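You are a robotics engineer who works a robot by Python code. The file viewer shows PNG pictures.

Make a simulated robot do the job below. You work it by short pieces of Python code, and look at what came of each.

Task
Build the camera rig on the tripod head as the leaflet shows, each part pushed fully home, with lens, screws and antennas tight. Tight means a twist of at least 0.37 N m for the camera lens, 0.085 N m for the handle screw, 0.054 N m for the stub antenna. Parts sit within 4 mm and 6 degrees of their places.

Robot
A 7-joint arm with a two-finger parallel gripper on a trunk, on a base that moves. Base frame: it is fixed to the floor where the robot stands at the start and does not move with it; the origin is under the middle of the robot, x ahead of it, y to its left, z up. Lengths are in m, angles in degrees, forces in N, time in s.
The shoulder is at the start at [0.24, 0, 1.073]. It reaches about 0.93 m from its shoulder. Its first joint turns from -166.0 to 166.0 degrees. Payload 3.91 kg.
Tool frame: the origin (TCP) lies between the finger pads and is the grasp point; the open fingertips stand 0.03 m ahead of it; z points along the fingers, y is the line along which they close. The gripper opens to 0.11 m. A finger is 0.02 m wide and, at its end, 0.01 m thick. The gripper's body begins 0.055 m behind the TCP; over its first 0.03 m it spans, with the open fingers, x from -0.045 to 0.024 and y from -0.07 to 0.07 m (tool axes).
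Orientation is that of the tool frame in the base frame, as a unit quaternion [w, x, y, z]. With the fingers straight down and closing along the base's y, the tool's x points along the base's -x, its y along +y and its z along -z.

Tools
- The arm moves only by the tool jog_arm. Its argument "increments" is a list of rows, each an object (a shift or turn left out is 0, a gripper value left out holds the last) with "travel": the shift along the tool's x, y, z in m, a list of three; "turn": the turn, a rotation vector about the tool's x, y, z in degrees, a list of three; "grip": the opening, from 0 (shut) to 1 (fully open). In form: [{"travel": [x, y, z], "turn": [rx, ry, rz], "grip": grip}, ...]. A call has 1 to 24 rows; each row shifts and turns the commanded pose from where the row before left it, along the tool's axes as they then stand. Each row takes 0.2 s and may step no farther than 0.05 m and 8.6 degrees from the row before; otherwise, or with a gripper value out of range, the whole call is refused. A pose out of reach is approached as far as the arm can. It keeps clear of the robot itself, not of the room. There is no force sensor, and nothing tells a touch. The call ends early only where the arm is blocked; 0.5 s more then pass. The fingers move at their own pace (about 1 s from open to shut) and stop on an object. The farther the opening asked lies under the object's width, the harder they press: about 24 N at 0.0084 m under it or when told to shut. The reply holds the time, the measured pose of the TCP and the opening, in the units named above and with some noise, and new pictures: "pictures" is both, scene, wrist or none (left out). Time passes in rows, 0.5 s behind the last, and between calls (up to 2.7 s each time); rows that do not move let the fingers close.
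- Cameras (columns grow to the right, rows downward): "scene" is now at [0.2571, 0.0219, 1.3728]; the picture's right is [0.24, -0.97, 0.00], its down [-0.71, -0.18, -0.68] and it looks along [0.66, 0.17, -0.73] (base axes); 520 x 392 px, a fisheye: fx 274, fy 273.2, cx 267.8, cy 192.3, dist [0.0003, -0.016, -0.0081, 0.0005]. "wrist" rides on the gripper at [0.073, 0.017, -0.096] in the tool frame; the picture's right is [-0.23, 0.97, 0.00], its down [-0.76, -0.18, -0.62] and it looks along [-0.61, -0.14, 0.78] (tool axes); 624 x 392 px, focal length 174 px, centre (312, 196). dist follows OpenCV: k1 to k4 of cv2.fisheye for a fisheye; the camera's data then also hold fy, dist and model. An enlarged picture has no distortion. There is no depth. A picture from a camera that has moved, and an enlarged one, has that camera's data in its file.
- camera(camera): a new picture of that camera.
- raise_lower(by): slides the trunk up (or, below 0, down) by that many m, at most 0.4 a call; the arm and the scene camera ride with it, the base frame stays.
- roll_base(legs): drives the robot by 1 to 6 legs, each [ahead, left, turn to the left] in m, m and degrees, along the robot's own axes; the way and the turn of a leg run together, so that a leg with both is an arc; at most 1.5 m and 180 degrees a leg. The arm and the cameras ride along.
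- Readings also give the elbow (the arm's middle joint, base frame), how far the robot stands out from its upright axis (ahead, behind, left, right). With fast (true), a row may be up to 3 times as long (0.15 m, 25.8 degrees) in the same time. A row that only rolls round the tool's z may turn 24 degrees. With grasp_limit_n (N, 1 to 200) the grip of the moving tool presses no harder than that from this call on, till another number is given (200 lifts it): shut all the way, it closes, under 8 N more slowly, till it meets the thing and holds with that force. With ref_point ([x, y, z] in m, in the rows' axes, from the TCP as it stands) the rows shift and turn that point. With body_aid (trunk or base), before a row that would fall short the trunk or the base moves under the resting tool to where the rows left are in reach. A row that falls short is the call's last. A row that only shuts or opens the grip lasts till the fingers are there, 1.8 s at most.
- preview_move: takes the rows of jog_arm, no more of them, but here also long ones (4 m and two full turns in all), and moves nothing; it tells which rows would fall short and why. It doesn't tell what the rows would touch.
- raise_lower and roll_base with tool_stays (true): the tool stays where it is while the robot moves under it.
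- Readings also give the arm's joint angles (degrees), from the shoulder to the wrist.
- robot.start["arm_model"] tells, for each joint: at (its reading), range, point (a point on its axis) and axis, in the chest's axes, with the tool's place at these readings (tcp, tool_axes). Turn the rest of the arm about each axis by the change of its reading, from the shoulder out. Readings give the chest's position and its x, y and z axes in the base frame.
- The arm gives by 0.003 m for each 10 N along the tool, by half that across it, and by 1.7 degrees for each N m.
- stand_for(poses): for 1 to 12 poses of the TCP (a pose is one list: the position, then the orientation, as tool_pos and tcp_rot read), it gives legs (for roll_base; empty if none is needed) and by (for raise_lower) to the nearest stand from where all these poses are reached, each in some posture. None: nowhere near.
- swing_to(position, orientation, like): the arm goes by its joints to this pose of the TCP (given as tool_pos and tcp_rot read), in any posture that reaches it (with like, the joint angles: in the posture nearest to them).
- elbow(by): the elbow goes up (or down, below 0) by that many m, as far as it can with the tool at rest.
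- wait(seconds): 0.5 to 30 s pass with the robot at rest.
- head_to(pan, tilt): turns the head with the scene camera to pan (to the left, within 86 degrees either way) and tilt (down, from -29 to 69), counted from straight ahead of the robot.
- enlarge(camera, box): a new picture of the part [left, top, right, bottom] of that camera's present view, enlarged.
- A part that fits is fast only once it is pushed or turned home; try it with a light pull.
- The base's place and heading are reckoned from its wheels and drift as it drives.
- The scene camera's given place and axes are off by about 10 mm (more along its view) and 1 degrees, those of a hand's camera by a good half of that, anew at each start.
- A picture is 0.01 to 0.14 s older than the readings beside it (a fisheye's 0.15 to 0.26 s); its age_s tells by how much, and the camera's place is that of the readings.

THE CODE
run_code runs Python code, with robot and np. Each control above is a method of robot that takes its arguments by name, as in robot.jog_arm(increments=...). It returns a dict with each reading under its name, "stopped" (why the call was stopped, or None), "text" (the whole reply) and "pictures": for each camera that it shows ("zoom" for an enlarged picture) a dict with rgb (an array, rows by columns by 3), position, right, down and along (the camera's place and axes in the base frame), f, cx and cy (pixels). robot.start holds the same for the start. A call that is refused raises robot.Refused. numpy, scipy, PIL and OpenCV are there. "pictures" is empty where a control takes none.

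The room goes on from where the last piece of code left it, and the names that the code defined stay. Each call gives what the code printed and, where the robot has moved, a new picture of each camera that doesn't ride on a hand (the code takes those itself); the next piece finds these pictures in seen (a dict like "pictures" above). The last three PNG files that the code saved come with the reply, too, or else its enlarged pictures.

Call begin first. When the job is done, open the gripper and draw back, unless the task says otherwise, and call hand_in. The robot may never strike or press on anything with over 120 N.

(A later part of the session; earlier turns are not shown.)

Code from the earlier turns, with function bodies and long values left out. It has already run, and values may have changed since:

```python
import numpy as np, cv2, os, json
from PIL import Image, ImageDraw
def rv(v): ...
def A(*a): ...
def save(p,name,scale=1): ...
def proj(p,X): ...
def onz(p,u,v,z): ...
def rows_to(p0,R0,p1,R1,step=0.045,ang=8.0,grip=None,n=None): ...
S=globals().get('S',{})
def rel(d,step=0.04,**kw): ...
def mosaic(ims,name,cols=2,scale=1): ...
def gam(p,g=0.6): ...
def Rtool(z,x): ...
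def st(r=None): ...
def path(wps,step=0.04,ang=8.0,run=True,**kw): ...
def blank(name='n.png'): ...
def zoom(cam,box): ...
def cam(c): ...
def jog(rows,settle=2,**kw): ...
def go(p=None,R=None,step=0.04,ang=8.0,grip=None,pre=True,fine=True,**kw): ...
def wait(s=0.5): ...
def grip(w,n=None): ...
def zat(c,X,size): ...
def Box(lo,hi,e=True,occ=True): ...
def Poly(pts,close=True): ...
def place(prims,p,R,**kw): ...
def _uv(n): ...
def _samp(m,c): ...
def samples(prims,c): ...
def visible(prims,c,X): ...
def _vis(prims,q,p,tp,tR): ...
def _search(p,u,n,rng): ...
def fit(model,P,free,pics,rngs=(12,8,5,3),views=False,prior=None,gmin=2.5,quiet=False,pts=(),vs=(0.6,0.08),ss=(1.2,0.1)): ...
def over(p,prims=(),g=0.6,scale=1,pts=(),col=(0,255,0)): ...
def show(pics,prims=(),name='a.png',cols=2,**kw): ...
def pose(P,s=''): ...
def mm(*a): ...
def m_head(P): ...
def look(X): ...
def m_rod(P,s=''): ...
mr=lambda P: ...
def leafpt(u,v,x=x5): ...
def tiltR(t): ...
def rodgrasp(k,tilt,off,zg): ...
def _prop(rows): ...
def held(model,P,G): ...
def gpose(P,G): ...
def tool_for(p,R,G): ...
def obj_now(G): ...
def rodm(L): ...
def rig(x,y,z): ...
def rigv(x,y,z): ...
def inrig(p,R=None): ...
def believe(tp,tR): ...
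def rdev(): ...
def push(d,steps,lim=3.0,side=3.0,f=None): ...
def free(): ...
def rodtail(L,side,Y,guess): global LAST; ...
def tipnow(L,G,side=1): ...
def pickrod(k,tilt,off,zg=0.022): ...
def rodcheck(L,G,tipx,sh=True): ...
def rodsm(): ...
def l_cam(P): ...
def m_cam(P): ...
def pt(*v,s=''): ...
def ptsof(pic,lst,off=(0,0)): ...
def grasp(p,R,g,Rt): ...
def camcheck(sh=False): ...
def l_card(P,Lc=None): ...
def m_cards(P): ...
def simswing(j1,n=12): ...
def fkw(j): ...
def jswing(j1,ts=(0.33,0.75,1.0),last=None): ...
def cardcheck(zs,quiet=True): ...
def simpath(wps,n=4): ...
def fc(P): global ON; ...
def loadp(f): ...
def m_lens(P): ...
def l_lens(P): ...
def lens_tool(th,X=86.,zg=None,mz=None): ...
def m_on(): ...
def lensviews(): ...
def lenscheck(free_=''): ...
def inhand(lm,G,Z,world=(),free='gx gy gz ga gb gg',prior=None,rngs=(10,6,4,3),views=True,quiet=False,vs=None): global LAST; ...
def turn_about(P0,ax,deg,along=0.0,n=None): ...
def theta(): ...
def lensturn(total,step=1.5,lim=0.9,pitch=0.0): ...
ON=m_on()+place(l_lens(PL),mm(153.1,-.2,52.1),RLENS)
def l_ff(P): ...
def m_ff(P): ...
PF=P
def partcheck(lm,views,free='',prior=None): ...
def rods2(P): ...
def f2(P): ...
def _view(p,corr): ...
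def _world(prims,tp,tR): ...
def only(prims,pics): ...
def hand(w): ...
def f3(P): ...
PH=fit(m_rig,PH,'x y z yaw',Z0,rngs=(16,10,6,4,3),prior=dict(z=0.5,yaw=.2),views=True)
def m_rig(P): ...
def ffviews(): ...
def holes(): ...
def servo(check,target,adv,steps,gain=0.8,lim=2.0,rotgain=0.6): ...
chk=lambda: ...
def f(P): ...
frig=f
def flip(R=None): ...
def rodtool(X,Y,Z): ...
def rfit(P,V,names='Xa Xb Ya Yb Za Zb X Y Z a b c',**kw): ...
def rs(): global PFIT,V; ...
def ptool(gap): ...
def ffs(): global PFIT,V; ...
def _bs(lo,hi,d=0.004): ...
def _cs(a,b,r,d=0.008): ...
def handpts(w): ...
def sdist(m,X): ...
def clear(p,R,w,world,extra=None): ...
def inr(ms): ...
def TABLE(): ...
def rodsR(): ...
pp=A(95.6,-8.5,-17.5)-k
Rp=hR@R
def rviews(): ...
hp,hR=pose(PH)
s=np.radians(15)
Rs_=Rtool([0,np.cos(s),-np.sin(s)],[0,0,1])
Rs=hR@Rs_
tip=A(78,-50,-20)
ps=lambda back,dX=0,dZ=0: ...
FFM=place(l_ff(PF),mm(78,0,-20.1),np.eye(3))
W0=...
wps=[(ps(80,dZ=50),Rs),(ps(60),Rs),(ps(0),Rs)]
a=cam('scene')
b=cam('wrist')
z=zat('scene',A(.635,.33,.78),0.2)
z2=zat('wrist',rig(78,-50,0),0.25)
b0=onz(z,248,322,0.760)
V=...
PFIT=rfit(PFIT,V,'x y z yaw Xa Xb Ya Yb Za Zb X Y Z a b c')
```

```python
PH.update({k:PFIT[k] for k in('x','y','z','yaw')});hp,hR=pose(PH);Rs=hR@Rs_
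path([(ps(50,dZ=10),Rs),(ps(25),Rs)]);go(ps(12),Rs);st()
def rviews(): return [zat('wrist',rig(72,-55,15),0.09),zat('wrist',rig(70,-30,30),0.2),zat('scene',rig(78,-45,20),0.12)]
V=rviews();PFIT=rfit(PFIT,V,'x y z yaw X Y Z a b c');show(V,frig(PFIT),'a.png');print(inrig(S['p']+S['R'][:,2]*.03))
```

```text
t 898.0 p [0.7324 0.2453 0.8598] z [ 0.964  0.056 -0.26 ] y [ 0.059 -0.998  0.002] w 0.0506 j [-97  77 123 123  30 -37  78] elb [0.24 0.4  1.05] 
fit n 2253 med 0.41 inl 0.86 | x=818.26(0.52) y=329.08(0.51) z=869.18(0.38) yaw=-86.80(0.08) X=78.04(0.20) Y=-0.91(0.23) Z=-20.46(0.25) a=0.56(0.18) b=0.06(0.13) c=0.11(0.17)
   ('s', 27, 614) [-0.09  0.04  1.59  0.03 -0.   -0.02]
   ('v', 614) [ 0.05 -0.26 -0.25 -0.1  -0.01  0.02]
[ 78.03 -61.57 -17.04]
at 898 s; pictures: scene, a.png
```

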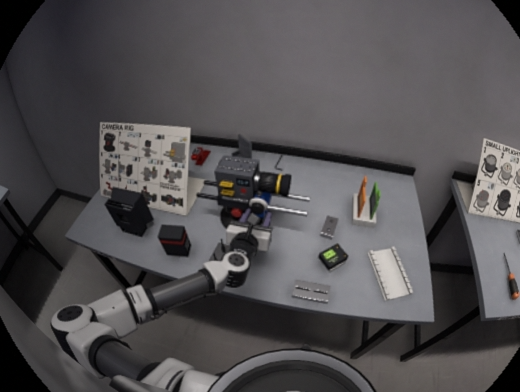

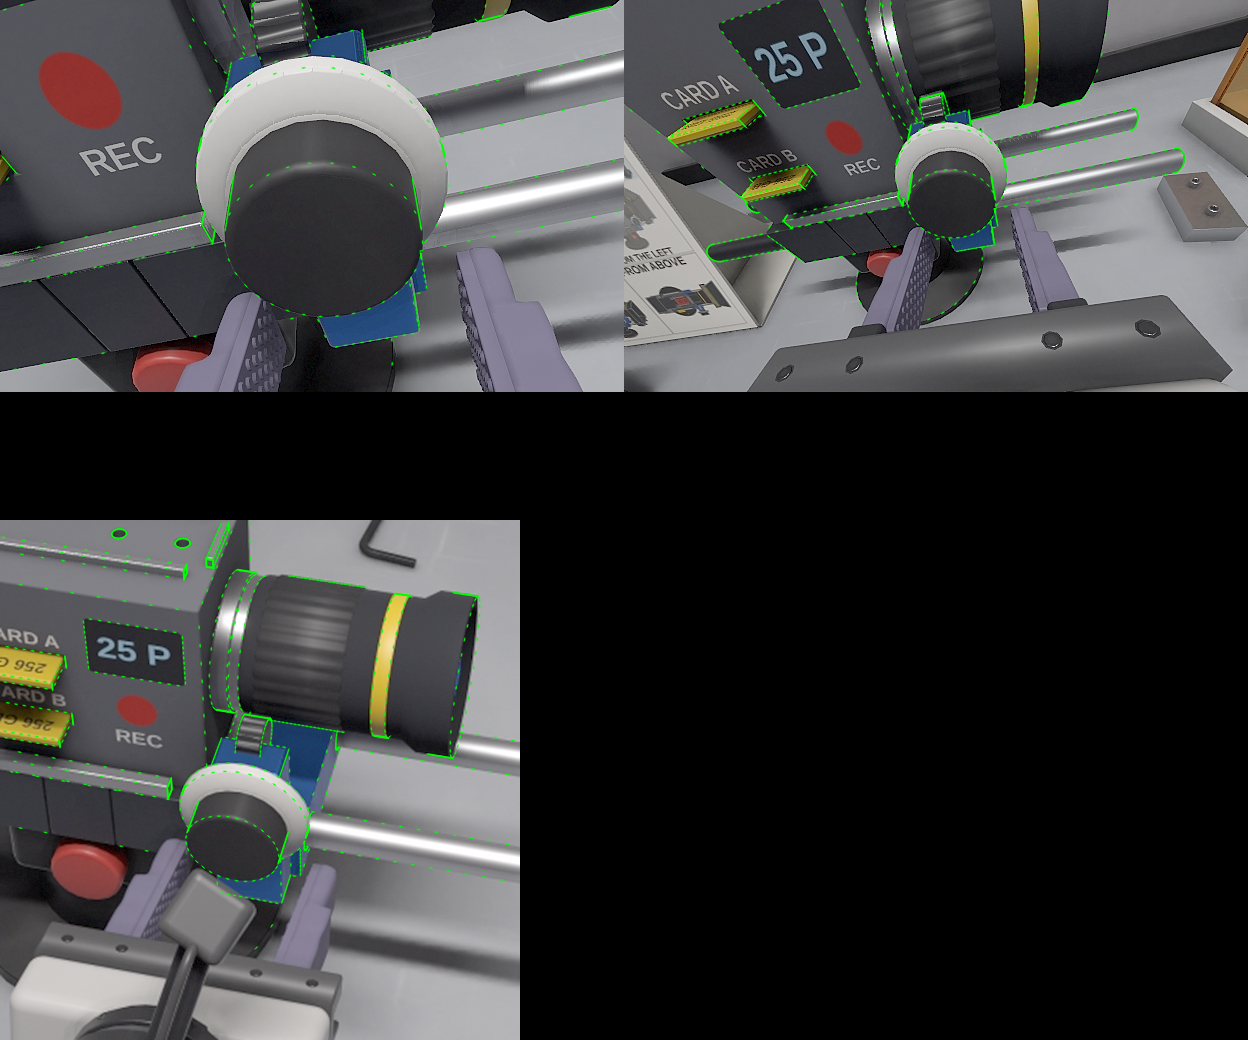

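```python
open('lib13.py','w').write('''
def tk_init(pts,size=0.12,c=None,half=28):
    """track base-frame points in one fixed enlarged scene picture"""
    c=np.mean(list(pts.values()),0) if c is None else c
    s=cam('scene');u=proj(s,c);L=np.linalg.norm(c-s['position']);w=max(88,size/L*274)
    b=[u[0]-w/2,u[1]-w/2,u[0]+w/2,u[1]+w/2];z=zoom('scene',b)
    return dict(box=b,z=z,uv={k:proj(z,X) for k,X in pts.items()},mmpx=L*1000/z['f'],half=half)
def _gr(z): return cv2.GaussianBlur(((np.asarray(z['rgb'])/255.)**.6).astype(np.float32),(0,0),1.0)
def tk(T,rng=24):
    z=zoom('scene',T['box']);T['last']=z;a,b=_gr(T['z']),_gr(z);h=T['half'];out={}
    for k,(u,v) in T['uv'].items():
        u,v=int(u),int(v);t=a[max(v-h,0):v+h,max(u-h,0):u+h];y0,x0=max(v-h-rng,0),max(u-h-rng,0);s=b[y0:v+h+rng,x0:u+h+rng]
        c=cv2.matchTemplate(s,t,cv2.TM_CCOEFF_NORMED);j,i=np.unravel_index(c.argmax(),c.shape);d=A(i,j)
        if 0<i<c.shape[1]-1 and 0<j<c.shape[0]-1:
            g=A(c[j,i+1]-c[j,i-1],c[j+1,i]-c[j-1,i])/2;xy=(c[j+1,i+1]+c[j-1,i-1]-c[j+1,i-1]-c[j-1,i+1])/4
            d=d-np.linalg.solve([[c[j,i+1]+c[j,i-1]-2*c[j,i],xy],[xy,c[j+1,i]+c[j-1,i]-2*c[j,i]]],g)
        out[k]=((d+A(x0,y0)-A(max(u-h,0),max(v-h,0)))*T['mmpx']).round(2)
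    return out
def tks(T): return ' '.join('%s(%.2f,%.2f)'%(k,*v) for k,v in tk(T).items())
def tkshow(T,name='a.png'):
    im=np.ascontiguousarray(gam(T.get('last',T['z'])));h=T['half']
    for u,v in T['uv'].values(): cv2.rectangle(im,(int(u-h),int(v-h)),(int(u+h),int(v+h)),(0,255,0))
    save(im,name)
''');exec(open('lib13.py').read())
PH.update({k:PFIT[k] for k in('x','y','z','yaw')});hp,hR=pose(PH);Rs=hR@Rs_
go(ps(0,dX=-1.5),Rs);grip(0.036)
T=tk_init(dict(ff=rig(78,-55,45),cam=rig(35,-38,75),lens=rig(128,-20,75),rodb=rig(215,-30,-20),roda=rig(215,30,-20)),size=0.25,half=16)
print(T['mmpx'],tks(T),'|',tks(T))
print(grip(0.024,1),tks(T))
S['contact']=True
for k in range(3):
    rel(rigv(0,0,0.5));print(k,S['w'],tks(T),rdev()[0].round(1))
tkshow(T)
```

```text
0.49331833248695633 ff(0.02,0.02) cam(-0.00,0.00) lens(0.06,-0.25) rodb(-0.01,-0.00) roda(-0.01,-0.00) | ff(0.02,0.02) cam(-0.00,0.00) lens(0.06,-0.27) rodb(-0.01,-0.00) roda(-0.01,-0.00)
0.0281 ff(0.03,-0.03) cam(0.00,0.00) lens(0.06,-0.25) rodb(-0.01,0.00) roda(-0.00,0.00)
0 0.0281 ff(0.26,-0.81) cam(-0.04,-0.05) lens(0.05,-0.35) rodb(-0.00,-0.07) roda(-0.00,-0.05) [ 1.3 -0.2 -1.2]
1 0.0281 ff(0.05,-1.27) cam(-0.18,-0.04) lens(-0.02,-0.73) rodb(-0.12,-0.12) roda(-0.12,-0.03) [ 0.8 -0.6 -0.5]
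2 0.0281 ff(0.08,-1.41) cam(-0.16,-0.03) lens(-0.01,-0.68) rodb(-0.09,-0.09) roda(-0.11,-0.01) [ 0.8 -0.5 -1. ]
at 906 s; pictures: scene, a.png
```

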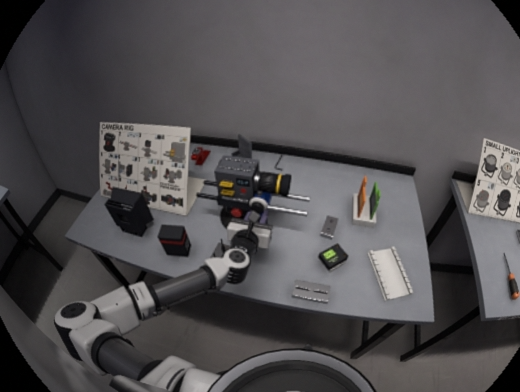

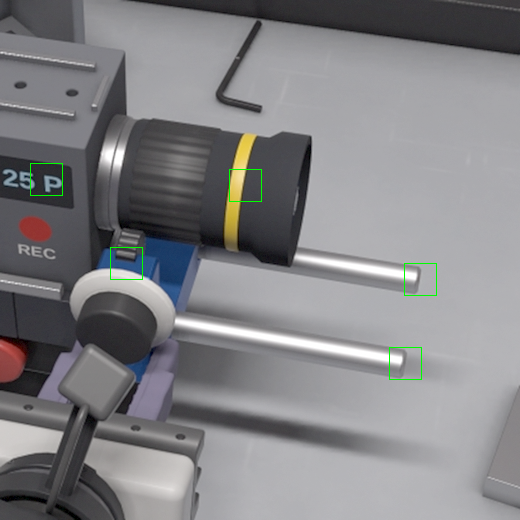

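```python
T['uv'].pop('lens')
print(grip(0.0,200),tks(T))
def rviews(): return [zat('wrist',rig(72,-55,15),0.09),zat('wrist',rig(70,-30,30),0.2),zat('scene',rig(78,-45,20),0.12)]
print(ffs())
tot=0
for k in range(5):
    rel(rigv(-0.8,0,0));tot+=0.8;e,r_=rdev();print(tot,S['w'],tks(T),e.round(1),r_.round(2))
    if e[0]>3.5: break
print(ffs())
```

```text
0.0278 ff(0.41,-1.94) cam(-0.03,-0.02) rodb(0.01,-0.09) roda(0.00,-0.01)
ff 78.30 -0.68 -20.49 rot -0.54 0.25 -0.31
0.8 0.0278 ff(0.08,-2.14) cam(-0.31,-0.05) rodb(-0.22,-0.14) roda(-0.22,-0.06) [ 1.5 -0.4 -0.5] [-0.34 -0.18 -0.33]
1.6 0.0278 ff(0.25,-1.99) cam(-0.14,0.02) rodb(-0.12,-0.04) roda(-0.12,0.00) [ 2.3 -0.5 -0.7] [-0.24 -0.13 -0.37]
2.4000000000000004 0.0278 ff(-0.07,-1.95) cam(-0.37,0.00) rodb(-0.31,-0.06) roda(-0.31,0.00) [ 3.1 -0.6 -0.1] [-0.15 -0.21 -0.51]
3.2 0.0278 ff(-0.09,-1.97) cam(-0.33,-0.00) rodb(-0.29,-0.10) roda(-0.30,0.01) [ 4.2 -0.5 -0.4] [-0.17 -0.19 -0.65]
ff 78.52 -0.70 -20.63 rot -0.71 0.13 -0.67
at 910 s; pictures: scene, 2658_zoom.png, 2659_zoom.png, 2661_zoom.png
```

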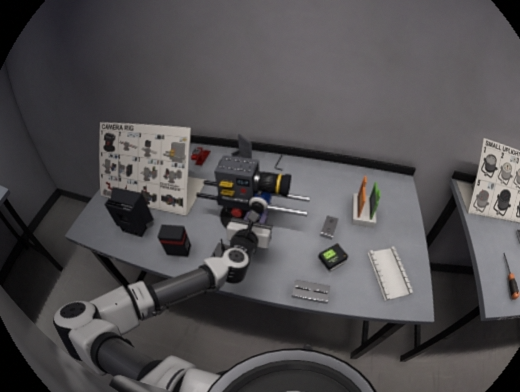

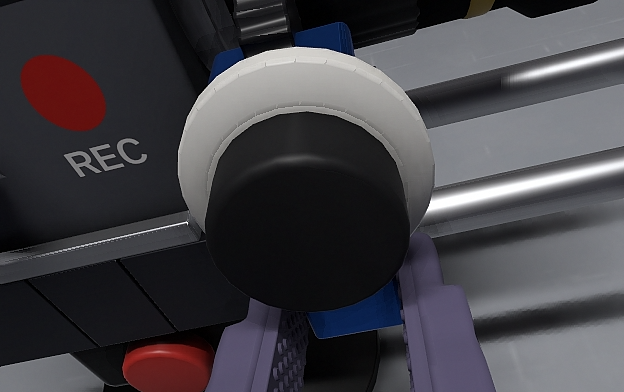

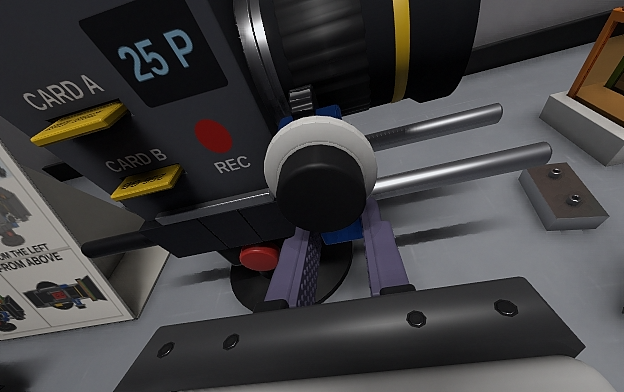

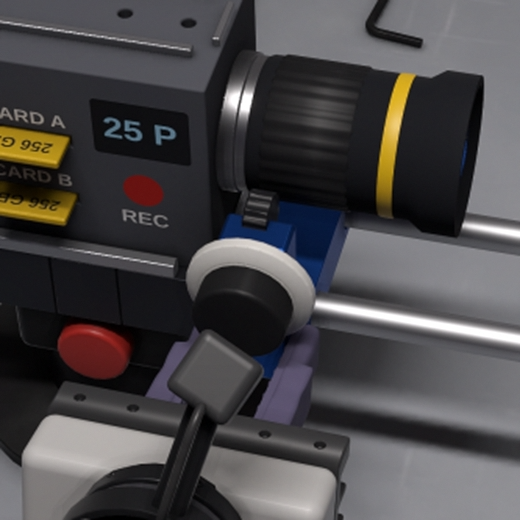

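```python
rel(rigv(3.4,0,0),step=0.002);e,r_=rdev();print(tks(T),e.round(1),r_.round(2),ffs())
def ffsq(gain=0.8):
    c=rig(PFIT['X'],0,-20.1);dR=rv(-hR@A(PFIT['a'],PFIT['b'],PFIT['c'])*gain)
    jog(rows_to(S['p'],S['R'],c+dR@(S['p']-c),dR@S['R'],n=1))
ffsq();e,r_=rdev();print(tks(T),e.round(1),r_.round(2),ffs())
for k in range(4):
    rel(rigv(1.0,0,0));t=tk(T);e,r_=rdev();print(k,tks(T),e.round(1),r_.round(2))
    if e[0]<-1.5: break
print(ffs());blank()
```

```text
ff(0.62,-1.93) cam(0.20,0.00) rodb(0.21,-0.05) roda(0.21,0.04) [ 1.3  0.7 -0.6] [-0.02 -0.12 -0.24] ff 78.35 -0.54 -20.82 rot -0.68 0.25 -0.43
ff(0.43,-0.83) cam(-0.01,0.03) rodb(-0.02,0.03) roda(-0.01,0.02) [ 0.8  0.5 -1.7] [-0.04  0.14 -0.11] ff 77.99 -0.47 -21.10 rot -0.21 0.29 0.08
0 ff(0.95,-0.47) cam(0.18,-0.00) rodb(0.16,0.06) roda(0.16,0.04) [ 1.2  0.6 -0.9] [-0.04  0.18  0.01]
1 ff(2.59,-0.50) cam(0.04,0.00) rodb(0.02,0.00) roda(0.03,0.00) [ 0.6  0.1 -1.2] [-0.01  0.12  0.03]
2 ff(4.01,-0.30) cam(-0.14,-0.05) rodb(-0.09,-0.09) roda(-0.10,-0.01) [ 1.5 -1.5 -0.4] [-0.21  0.18 -0.06]
3 ff(4.84,-0.28) cam(0.06,-0.01) rodb(0.07,-0.03) roda(0.05,0.00) [ 1.3 -0.2 -0.1] [-0.23  0.21 -0.05]
ff 82.24 -0.54 -20.97 rot -0.22 0.01 0.24
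at 915 s; pictures: scene, n.png
```

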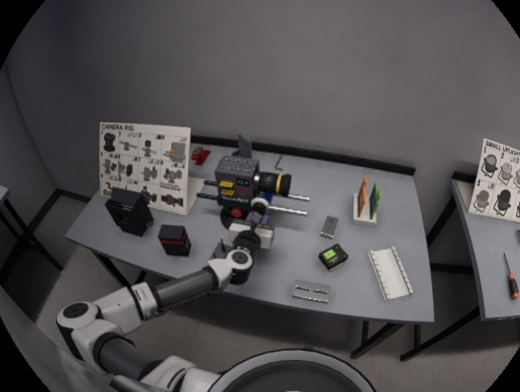

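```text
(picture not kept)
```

```python
T['uv']['ff']=T['uv']['ff']
rel(rigv(3,0,0.3),step=0.001);PFIT['X']+=3;print(ffs(),rdev()[0].round(1))
rel(rigv(3,0,0),step=0.001);PFIT['X']+=3;print(ffs(),rdev()[0].round(1))
ffsq(0.6);print(ffs(),rdev()[0].round(1))
for s in [2,2,1.5,1,1,0.7,0.7,0.7,0.7,0.7,0.7]:
    rel(rigv(-s,0,0),step=0.001);PFIT['X']=max(78,PFIT['X']-s);e,r_=rdev();print(s,ffs(),'|',tks(T),e.round(1),r_.round(2))
    if e[0]>3.0: break
blank()
```

```text
ff 85.33 -0.42 -20.66 rot -0.42 0.22 0.13 [ 0.9 -0.  -0. ]
ff 87.85 -0.75 -20.57 rot -0.38 0.35 0.15 [ 1.  -1.3 -0.3]
ff 87.92 -0.71 -20.80 rot -0.02 0.05 0.05 [ 0.3 -0.6 -1.4]
2 ff 86.77 -0.71 -20.54 rot -0.04 -0.03 0.14 | ff(8.73,0.58) cam(-0.03,-0.03) rodb(0.01,-0.09) roda(0.01,-0.04) [ 1.5 -0.8 -0.4] [-0.12  0.01  0.11]
2 ff 84.82 -0.80 -20.76 rot 0.21 0.04 0.02 | ff(6.68,0.82) cam(-0.10,0.01) rodb(-0.09,-0.01) roda(-0.08,0.01) [ 2.1 -0.3 -1.1] [ 0.03  0.12 -0.09]
1.5 ff 82.71 -0.95 -20.62 rot 0.32 -0.07 -0.07 | ff(4.71,0.65) cam(-0.12,0.01) rodb(-0.11,0.02) roda(-0.11,0.03) [ 0.5 -0.4 -1.1] [ 0.13  0.1  -0.12]
1 ff 80.82 -0.92 -20.71 rot 0.01 -0.04 0.18 | ff(2.80,-0.09) cam(0.07,-0.06) rodb(0.12,-0.09) roda(0.10,-0.04) [ 0.8 -0.4 -1.2] [-0.21  0.01  0.01]
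1 ff 81.02 -0.83 -20.43 rot -0.09 -0.13 0.13 | ff(2.99,-0.44) cam(-0.03,-0.03) rodb(0.01,-0.10) roda(0.01,-0.05) [ 1.8 -0.2 -0.8] [-0.2   0.01 -0.01]
0.7 ff 80.01 -0.91 -20.14 rot -0.12 -0.11 0.12 | ff(1.86,-0.87) cam(-0.06,-0.04) rodb(-0.01,-0.11) roda(-0.01,-0.11) [ 1.7 -0.6  0.5] [-0.25 -0.01 -0.06]
0.7 ff 79.99 -0.78 -20.06 rot -0.34 -0.14 0.12 | ff(1.83,-1.32) cam(-0.06,-0.07) rodb(0.04,-0.23) roda(0.03,-0.17) [1.9 0.3 0.5] [-0.47  0.11  0.01]
0.7 ff 79.95 -0.72 -20.03 rot -0.36 -0.09 0.12 | ff(2.00,-1.48) cam(-0.06,-0.07) rodb(0.06,-0.29) roda(0.04,-0.17) [2.6 0.4 0.5] [-0.5   0.14 -0.  ]
0.7 ff 78.24 -0.91 -20.03 rot -0.30 -0.04 0.00 | ff(0.19,-1.45) cam(-0.16,-0.04) rodb(-0.08,-0.13) roda(-0.06,-0.14) [ 1.2 -0.7  0.1] [-0.46  0.08 -0.15]
0.7 ff 78.02 -0.92 -20.10 rot -0.29 0.01 0.00 | ff(-0.20,-1.47) cam(-0.20,-0.04) rodb(-0.12,-0.12) roda(-0.10,-0.16) [ 1.7 -0.7  0.1] [-0.42  0.1  -0.18]
0.7 ff 78.04 -0.96 -20.08 rot -0.28 -0.02 -0.00 | ff(-0.16,-1.45) cam(-0.17,-0.04) rodb(-0.10,-0.10) roda(-0.07,-0.15) [ 2.4 -0.7  0.1] [-0.41  0.1  -0.19]
at 927 s; pictures: scene, n.png
```

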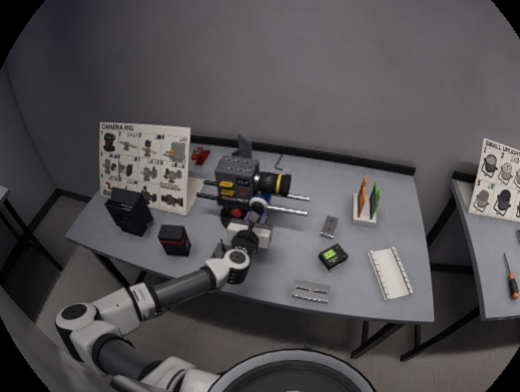

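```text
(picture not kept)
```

```python
for s in [0.8,0.7]:
    rel(rigv(-s,0,0),step=0.001);e,r_=rdev();print(s,ffs(),'|',tks(T),e.round(1),r_.round(2))
print('open',grip(0.036),tks(T),rdev()[0].round(1))
print(ffs());blank()
```

```text
0.8 ff 78.09 -0.94 -20.08 rot -0.27 0.03 -0.12 | ff(-0.36,-1.51) cam(-0.38,-0.02) rodb(-0.32,-0.15) roda(-0.30,-0.19) [ 3.3 -0.6  0.5] [-0.34  0.02 -0.35]
0.7 ff 78.20 -0.88 -20.05 rot -0.24 -0.03 -0.19 | ff(-0.28,-1.50) cam(-0.30,-0.04) rodb(-0.16,-0.13) roda(-0.15,-0.18) [ 4.  -0.6  0.5] [-0.34  0.02 -0.4 ]
open 0.0356 ff(0.17,-0.13) cam(-0.01,0.01) rodb(-0.01,-0.00) roda(-0.01,-0.00) [ 1.3 -0.7 -0.4]
ff 78.40 -0.84 -20.67 rot 0.30 0.03 -0.14
at 930 s; pictures: scene, n.png
```

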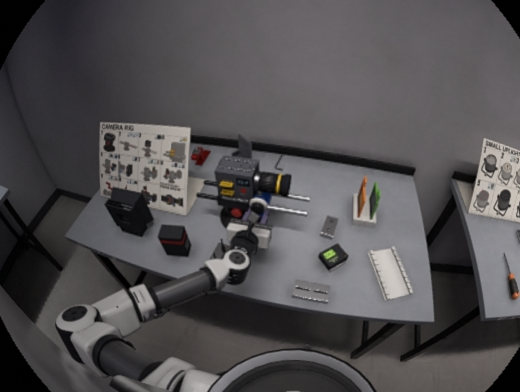

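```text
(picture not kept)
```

```python
free();rel(rigv(3.2,0,0));print(rdev()[0].round(1),inrig(S['p']+S['R'][:,2]*.03));S['contact']=True
print(grip(0.024,2),tks(T));print(grip(0.0,200),tks(T),ffs(),rdev()[0].round(1))
for s in (2,3,3):
    rel(rigv(s,0,0),step=0.001);PFIT['X']+=s;print(ffs(),rdev()[0].round(1),tks(T))
ffsq(0.6);print(ffs(),rdev()[0].round(1))
for i in range(16):
    d=PFIT['X']-80
    if d<0.25: break
    s=2 if d>5 else 1 if d>3 else 0.4
    rel(rigv(-s,0,0),step=0.001);PFIT['X']-=s/2;e,r_=rdev();print(s,ffs(),'|',tks(T),e.round(1),r_.round(2))
blank()
```

```text
[ 1.9 -1.5 -0.8] [ 78.95 -51.12 -19.87]
0.0281 ff(0.86,-0.28) cam(-0.01,0.00) rodb(-0.02,-0.00) roda(-0.01,-0.01)
0.0273 ff(0.86,-0.28) cam(-0.01,0.00) rodb(-0.02,-0.00) roda(-0.00,-0.00) ff 78.51 -0.62 -20.83 rot 0.20 0.18 0.25 [-1.2  0.7  0.3]
ff 79.02 -0.70 -20.81 rot 0.41 0.12 0.47 [-0.7  0.9  0.5] ff(1.48,0.07) cam(0.17,0.02) rodb(0.16,0.08) roda(0.15,0.06)
ff 82.36 -0.33 -20.82 rot 0.19 0.12 0.38 [-0.5  1.8  0.3] ff(4.92,0.14) cam(0.03,-0.00) rodb(0.01,-0.01) roda(0.02,0.00)
ff 85.58 -0.35 -20.86 rot 0.14 0.05 0.42 [-1.   1.   0.1] ff(8.12,0.80) cam(0.06,0.00) rodb(0.04,-0.00) roda(0.04,0.00)
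ff 85.96 -0.33 -20.96 rot -0.10 -0.01 -0.03 [-0.3  1.7  0.7]
2 ff 84.69 -0.64 -20.93 rot -0.18 0.08 -0.26 | ff(6.61,0.29) cam(-0.19,0.01) rodb(-0.18,-0.02) roda(-0.19,0.01) [0.2 0.9 0.9] [-0.5  -0.15 -0.36]
1 ff 82.85 -0.69 -21.03 rot -0.18 0.10 -0.21 | ff(4.86,-0.00) cam(-0.12,0.01) rodb(-0.11,0.01) roda(-0.11,0.03) [-0.2  1.2  0.3] [-0.4  -0.1  -0.28]
0.4 ff 82.22 -0.77 -21.01 rot -0.22 0.07 -0.24 | ff(4.33,-0.10) cam(-0.08,0.00) rodb(-0.07,-0.01) roda(-0.07,-0.01) [-1.1  1.2  0.9] [-0.45 -0.06 -0.37]
0.4 ff 81.96 -0.77 -21.02 rot -0.23 0.09 -0.16 | ff(3.91,-0.18) cam(-0.04,0.00) rodb(-0.04,-0.01) roda(-0.04,0.02) [-0.7  1.2  0.9] [-0.45 -0.05 -0.35]
0.4 ff 81.88 -0.78 -21.06 rot -0.23 0.11 -0.17 | ff(3.92,-0.17) cam(-0.03,0.00) rodb(-0.03,-0.01) roda(-0.03,0.02) [-0.4  1.2  0.9] [-0.45 -0.06 -0.33]
0.4 ff 81.86 -0.76 -21.06 rot -0.23 0.09 -0.15 | ff(3.90,-0.17) cam(-0.04,0.00) rodb(-0.03,-0.00) roda(-0.03,0.02) [0.  1.2 0.9] [-0.45 -0.05 -0.32]
0.4 ff 81.39 -0.79 -21.05 rot -0.21 -0.00 -0.20 | ff(3.27,-0.29) cam(-0.14,0.01) rodb(-0.13,-0.02) roda(-0.14,0.01) [-0.3  1.2 -0. ] [-0.41 -0.12 -0.36]
0.4 ff 80.63 -0.86 -21.01 rot -0.26 -0.03 -0.18 | ff(2.55,-0.40) cam(-0.09,0.01) rodb(-0.09,-0.00) roda(-0.08,0.00) [-0.8  0.3  0.9] [-0.42 -0.1  -0.29]
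0.4 ff 80.45 -0.85 -21.06 rot -0.28 0.02 -0.18 | ff(2.29,-0.45) cam(-0.04,0.00) rodb(-0.03,-0.00) roda(-0.03,0.02) [-0.5  0.3  0.9] [-0.42 -0.1  -0.26]
0.4 ff 80.32 -0.85 -21.03 rot -0.12 0.07 -0.31 | ff(1.97,-0.19) cam(-0.19,0.08) rodb(-0.23,0.06) roda(-0.23,0.06) [-0.9  0.5  0.5] [-0.28 -0.05 -0.49]
0.4 ff 79.20 -0.80 -21.07 rot -0.25 0.06 -0.16 | ff(1.06,-0.52) cam(-0.09,-0.00) rodb(-0.10,0.01) roda(-0.08,0.01) [-0.9  0.6  0.5] [-0.44 -0.12 -0.22]
at 946 s; pictures: scene, n.png
```

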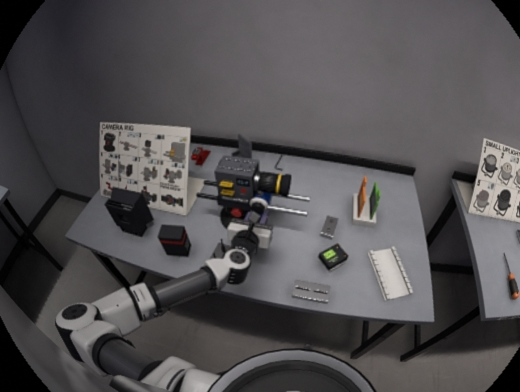

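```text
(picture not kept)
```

```python
for s in (2,2.5,2.5):
    rel(rigv(s,0,0.1),step=0.001);PFIT['X']+=s
print(ffs(),tks(T))
print('open',grip(0.046),tks(T));free()
rel(-S['R'][:,2]*0.03,step=0.01);print(tks(T));rel(-S['R'][:,2]*0.045+A(0,0,0.05));print(tks(T))
print(pp,inrig(S['p'],Rp),(hR.T@Rp).round(3))
Hp=handpts(0.0);Pp_=rig(*pp);X=(np.vstack(list(Hp.values()))@Rp.T+Pp_-hp)@hR*1000;i=X[:,0].argmin();print(X[i])
print(clear(Pp_,Rp,0.0,W0));blank()
```

```text
ff 86.26 -0.67 -21.06 rot -0.34 0.09 0.02 ff(8.42,0.45) cam(0.07,0.01) rodb(0.06,-0.02) roda(0.04,0.02)
open 0.0455 ff(9.09,0.90) cam(-0.02,0.01) rodb(-0.03,-0.00) roda(-0.03,-0.01)
ff(9.14,0.90) cam(0.03,0.02) rodb(-0.02,0.01) roda(-0.01,0.02)
ff(9.08,0.91) cam(-0.02,0.04) rodb(-0.09,0.00) roda(-0.09,0.02)
[118.8403 -22.0083   1.9271] (array([  85.27, -152.44,   56.21]), array([-72.67, -93.78, -25.12])) [[ 0.026  0.881 -0.472]
 [ 0.527  0.389  0.756]
 [ 0.85  -0.269 -0.454]]
[  82.5134 -103.4579   25.322 ]
{'finger/on': 11.1, 'finger/rods': 5.1, 'finger/ff': -1.5, 'body/on': 13.0, 'body/rods': 12.0, 'body/ff': 5.3}
at 953 s; pictures: scene, n.png
```

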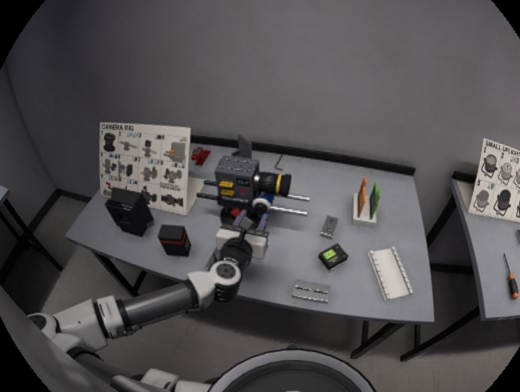

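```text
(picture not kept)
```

```python
Rp_=hR.T@Rp;zp=Rp[:,2]
W1=dict(W0,ff=inr(place(l_ff(PF),mm(87,-.5,-20.5),np.eye(3))))
for dx,b in[(14,60),(14,30),(14,15),(14,0),(10,0)]: print(dx,b,clear(rig(*(pp+A(dx,0,0)))-zp*b/1000,Rp,0.0,W1))
grip(0.0)
wps=[(rig(*(pp+A(14,0,0)))-zp*0.13+A(0,0,0.02),Rp),(rig(*(pp+A(14,0,0)))-zp*0.06,Rp)]
print(path(wps,run=False));simpath(wps)
```

```text
14 60 {'finger/on': 13.1, 'finger/rods': 20.9}
14 30 {'finger/on': 10.7, 'finger/rods': 5.3, 'finger/ff': 18.7}
14 15 {'finger/on': 10.7, 'finger/rods': 5.3, 'finger/ff': 11.5, 'body/ff': 23.5}
14 0 {'finger/on': 10.7, 'finger/rods': 5.1, 'finger/ff': 4.4, 'body/on': 18.1, 'body/rods': 13.0, 'body/ff': 8.5}
10 0 {'finger/on': 10.8, 'finger/rods': 5.1, 'finger/ff': 0.4, 'body/on': 16.6, 'body/rods': 12.1, 'body/ff': 6.6}
every row is in reach
[-100.   81.  118.  141.   12.  -56.   94.] 0.0 [0.22 0.41 1.07]
[-92.  75. 113. 143.   5. -74. 102.] 0.0 [0.28 0.4  1.04]
[-81.  71. 108. 142.   1. -92. 106.] 0.0 [0.34 0.38 1.02]
[ -68.   72.  103.  138.   -5. -107.  104.] 0.0 [0.41 0.35 1.03]
[ -68.   75.  106.  135.   -6. -103.  100.] 0.0 [0.42 0.36 1.05]
[ -68.   76.  107.  132.   -6. -100.   99.] 0.0 [0.42 0.36 1.05]
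[-68.  75. 108. 129.  -5. -97.  99.] 0.0 [0.42 0.36 1.04]
[-69.  73. 108. 126.  -3. -94. 101.] 0.0 [0.41 0.36 1.03]
at 954 s; pictures: scene
```

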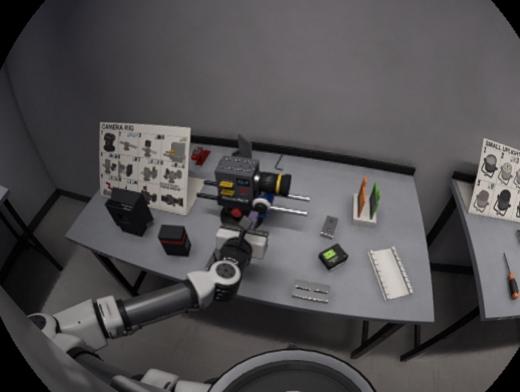

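```python
path(wps);go(rig(*(pp+A(14,0,0)))-zp*0.045,Rp);st();print(tks(T))
def rviews(): return [zat('wrist',rig(85,-35,0),0.11),zat('wrist',rig(60,-20,20),0.22),zat('scene',rig(80,-20,0),0.24)]
V=rviews();PFIT['X']=87;PFIT=rfit(PFIT,V,'x y z yaw X Y Z a b c');show(V,frig(PFIT),'a.png');tkshow(T,'b.png')
```

```text
t 957.4 p [0.771  0.172  0.8918] z [ 0.727  0.514 -0.455] y [ 0.438 -0.858 -0.269] w 0.0003 j [-66  80 112 123  -7 -91  93] elb [0.43 0.36 1.08] 
ff(9.10,4.14) cam(0.27,3.45) rodb(2.40,-9.88) roda(-8.23,1.64)
fit n 2990 med 0.46 inl 0.84 | x=817.62(0.52) y=329.02(0.51) z=869.14(0.38) yaw=-86.79(0.07) X=86.85(0.25) Y=-0.05(0.19) Z=-20.92(0.23) a=0.37(0.17) b=-0.08(0.22) c=0.25(0.20)
   ('s', 27, 669) [-0.21  0.26  1.06  0.01 -0.01 -0.02]
   ('v', 669) [ 0.25 -0.   -0.04  0.    0.01  0.  ]
at 957 s; pictures: scene, a.png, b.png
```

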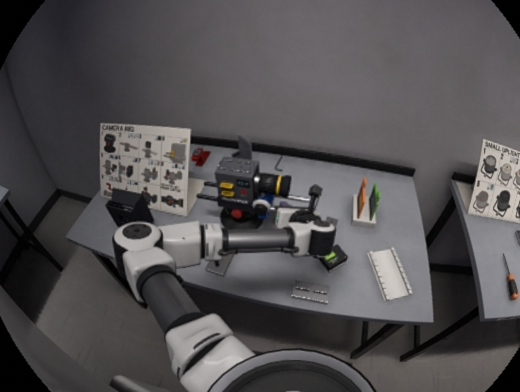

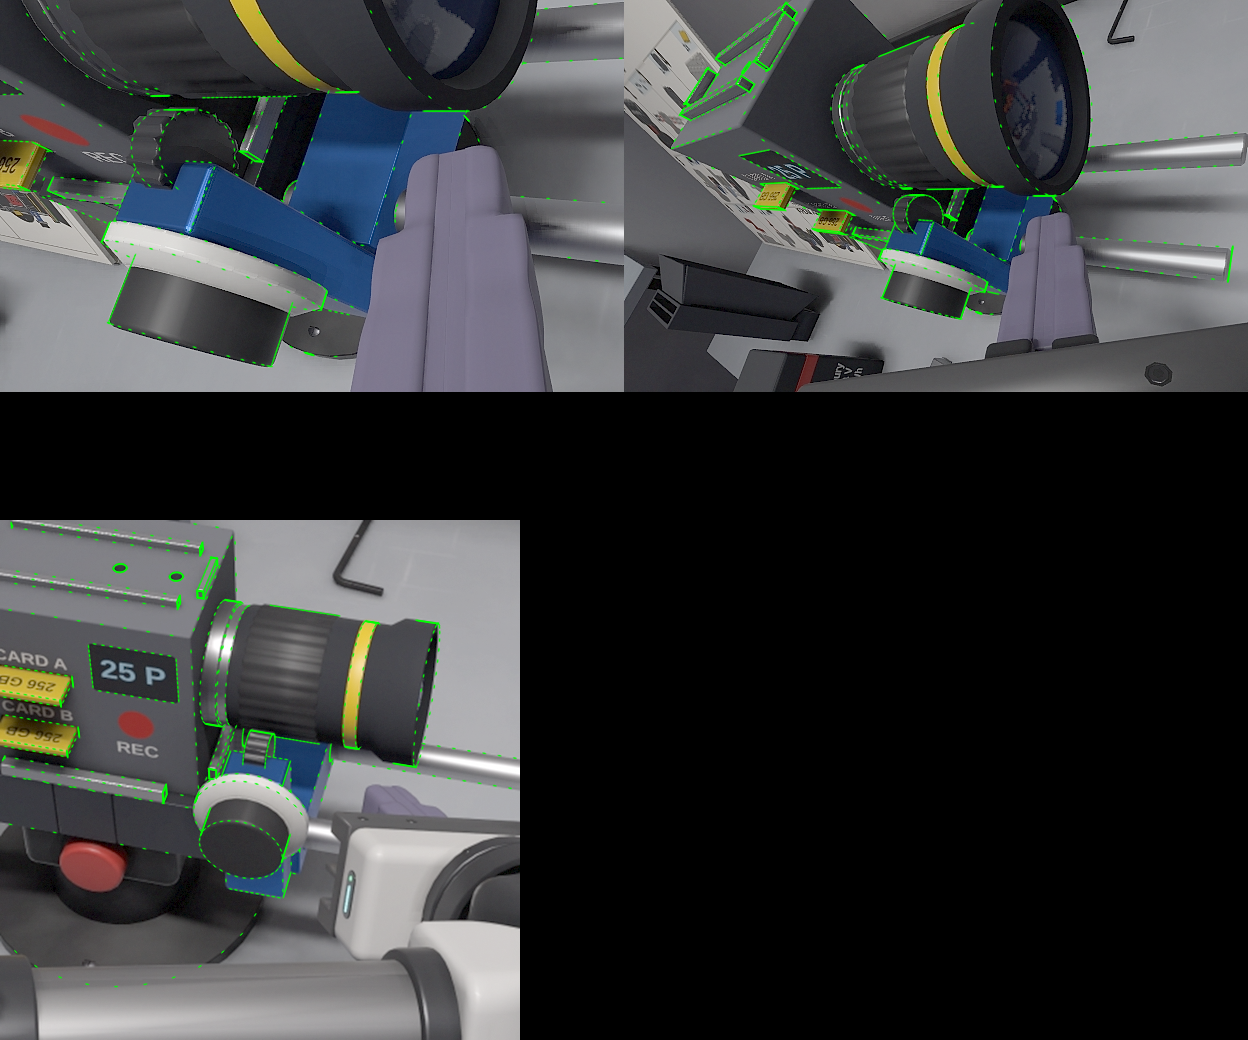

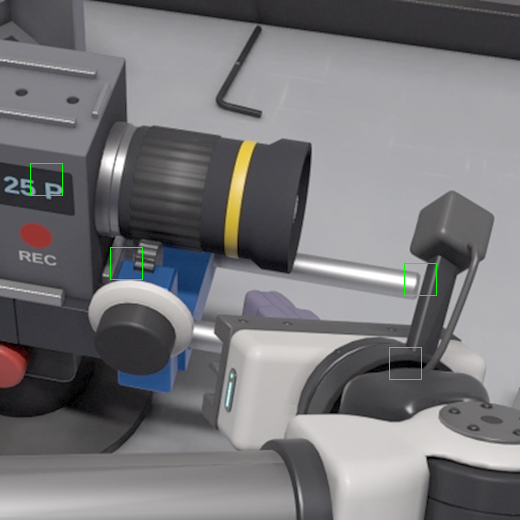

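```python
PH.update({k:PFIT[k] for k in('x','y','z','yaw')});hp,hR=pose(PH);Rp=hR@Rp_;zp=Rp[:,2]
go(rig(*(pp+A(14,0,0)))-zp*0.015,Rp,step=0.01);go(rig(*(pp+A(14,0,0))),Rp,step=0.005)
T=tk_init(dict(ff=rig(85,-45,48),cam=rig(35,-38,75),rec=rig(35,-38,45)),size=0.12,half=18)
def tkd(T):
    t=tk(T,rng=40);return (t['ff']-(t['cam']+t['rec'])/2).round(2)
print(tkd(T),ffs());S['contact']=True
for i,s in enumerate([2,2,1.5,1.5,1,1,1,1,1,1,1,1,1,1,1,1]):
    rel(rigv(-s,0,0),step=0.001);e,r_=rdev();d=tkd(T);PFIT['X']=86.85+d[0];print(s,d,ffs(),e.round(1),r_.round(2))
    if e[0]>3.5: break
tkshow(T)
```

```text
[-0.01 -0.01] ff 86.86 0.24 -21.16 rot 0.51 -0.07 -0.03
2 [ 0.02 -0.01] ff 86.95 0.29 -21.03 rot 0.50 -0.06 -0.09 [-0.7 -1.2 -0.7] [-0.04 -0.08  0.  ]
2 [ 0.01 -0.02] ff 86.79 0.37 -21.15 rot 0.65 -0.06 -0.12 [-1.   0.3 -0.1] [-0.04 -0.04  0.04]
1.5 [ 0.06 -0.2 ] ff 85.77 0.40 -21.04 rot 0.77 -0.17 1.19 [-0.2  0.4 -0.8] [-0.09 -0.13 -0.06]
1.5 [-0.01 -0.35] ff 85.55 0.53 -20.85 rot 0.43 -0.11 1.47 [ 0.1  0.4 -0.2] [-0.15 -0.02 -0.05]
1 [-1.06 -0.61] ff 84.33 0.50 -20.92 rot 0.48 -0.19 1.53 [0.5 1.3 0.3] [-0.21 -0.04 -0.03]
1 [-3.12 -0.92] ff 82.15 0.52 -20.94 rot 0.46 -0.05 1.46 [-1.4  0.8  0.2] [-0.16  0.04  0.  ]
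1 [-3.96 -0.9 ] ff 81.30 0.48 -21.08 rot 0.62 -0.05 1.31 [-0.4  1.2 -0.3] [-0.03  0.01 -0.07]
1 [-4.51 -1.18] ff 80.62 0.50 -21.14 rot 0.50 -0.04 1.37 [-0.4  0.7 -0.7] [-0.12 -0.05 -0.09]
1 [-4.8  -1.28] ff 80.35 0.55 -21.09 rot 0.43 -0.02 1.36 [ 0.1  0.8 -0.7] [-0.14 -0.09 -0.09]
1 [-7.82 -1.5 ] ff 78.00 0.42 -20.92 rot 0.49 -0.12 0.70 [-1.1  0.4 -0.6] [-0.05  0.03  0.03]
1 [-8.09 -1.68] ff 78.08 0.44 -21.00 rot 0.39 -0.13 0.27 [ 0.5  0.5 -1.1] [ 0.06 -0.08 -0.07]
1 [-8.52 -1.88] ff 77.94 0.46 -20.97 rot 0.28 -0.13 -0.05 [ 0.9 -0.3 -0.2] [-0.19 -0.15 -0.14]
1 [-8.5  -1.89] ff 77.96 0.49 -21.06 rot 0.30 -0.13 -0.13 [ 1.7 -0.3 -0.2] [-0.22 -0.22 -0.2 ]
1 [-8.52 -1.87] ff 78.09 0.44 -20.91 rot 0.32 -0.19 -0.14 [ 2.4 -0.8 -0.6] [ 0.08 -0.51 -0.05]
1 [-8.53 -1.83] ff 78.03 0.46 -20.96 rot 0.32 -0.20 -0.10 [ 2.8 -0.5 -0.2] [ 0.19 -0.52 -0.23]
1 [-8.56 -1.85] ff 77.94 0.50 -20.91 rot 0.37 -0.20 -0.05 [ 3.4 -0.2 -0.8] [ 0.17 -0.6  -0.31]
at 973 s; pictures: scene, a.png
```

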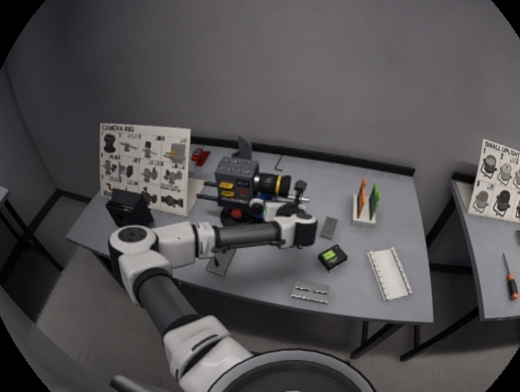

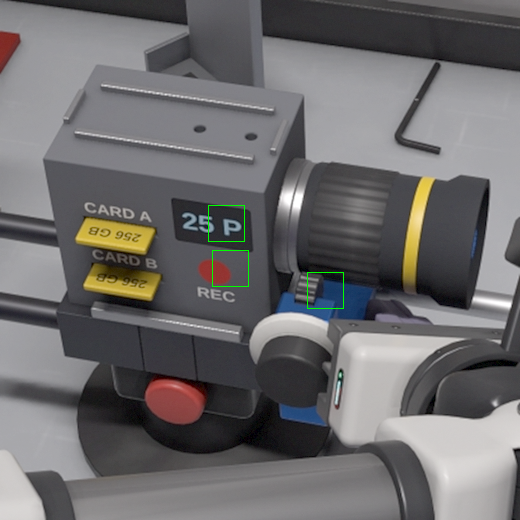

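```python
for s in (2,2,2,2):
    rel(rigv(s,0,0),step=0.002);print(tkd(T),ffs(),rdev()[0].round(1))
free();wait(1);print(tkd(T));rel(-zp*0.045,step=0.015);print(tkd(T),ffs());blank()
```

```text
[-8.54 -1.82] ff 77.97 0.50 -20.91 rot 0.37 -0.21 -0.05 [ 1.5 -0.3 -0.8]
[-9.2  -1.59] ff 78.16 0.20 -20.50 rot 0.58 -0.77 -0.12 [ 0.7 -0.  -0.1]
[-8.7  -1.23] ff 77.98 0.31 -20.78 rot 0.77 -0.28 -0.04 [-0.8  0.8 -0.1]
[-8.69 -0.94] ff 77.85 0.46 -20.87 rot 0.96 -0.13 0.01 [-1.7  0.5  0.8]
[-8.7  -0.97]
[-8.61 -0.96] ff 77.99 0.26 -20.67 rot 1.04 -0.24 0.25
at 977 s; pictures: scene, n.png
```

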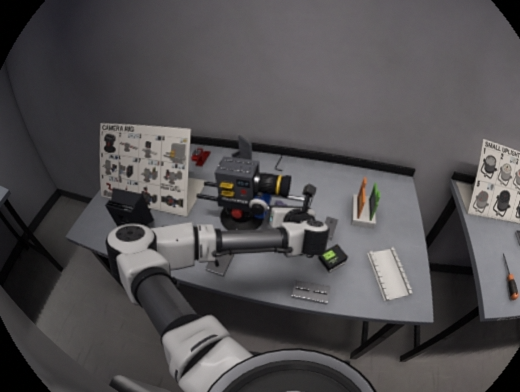

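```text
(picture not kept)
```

```python
im=Image.open('keep/leaf_right.jpg');a=np.asarray(im.crop((1040,890,1440,1190)).resize((1600,1200),Image.LANCZOS));save(gam(a,0.55),'a.png')
a=np.asarray(im.crop((380,900,720,1200)).resize((1360,1200),Image.LANCZOS));save(gam(a,0.55),'b.png')
```

```text
at 977 s; pictures: a.png, b.png
```

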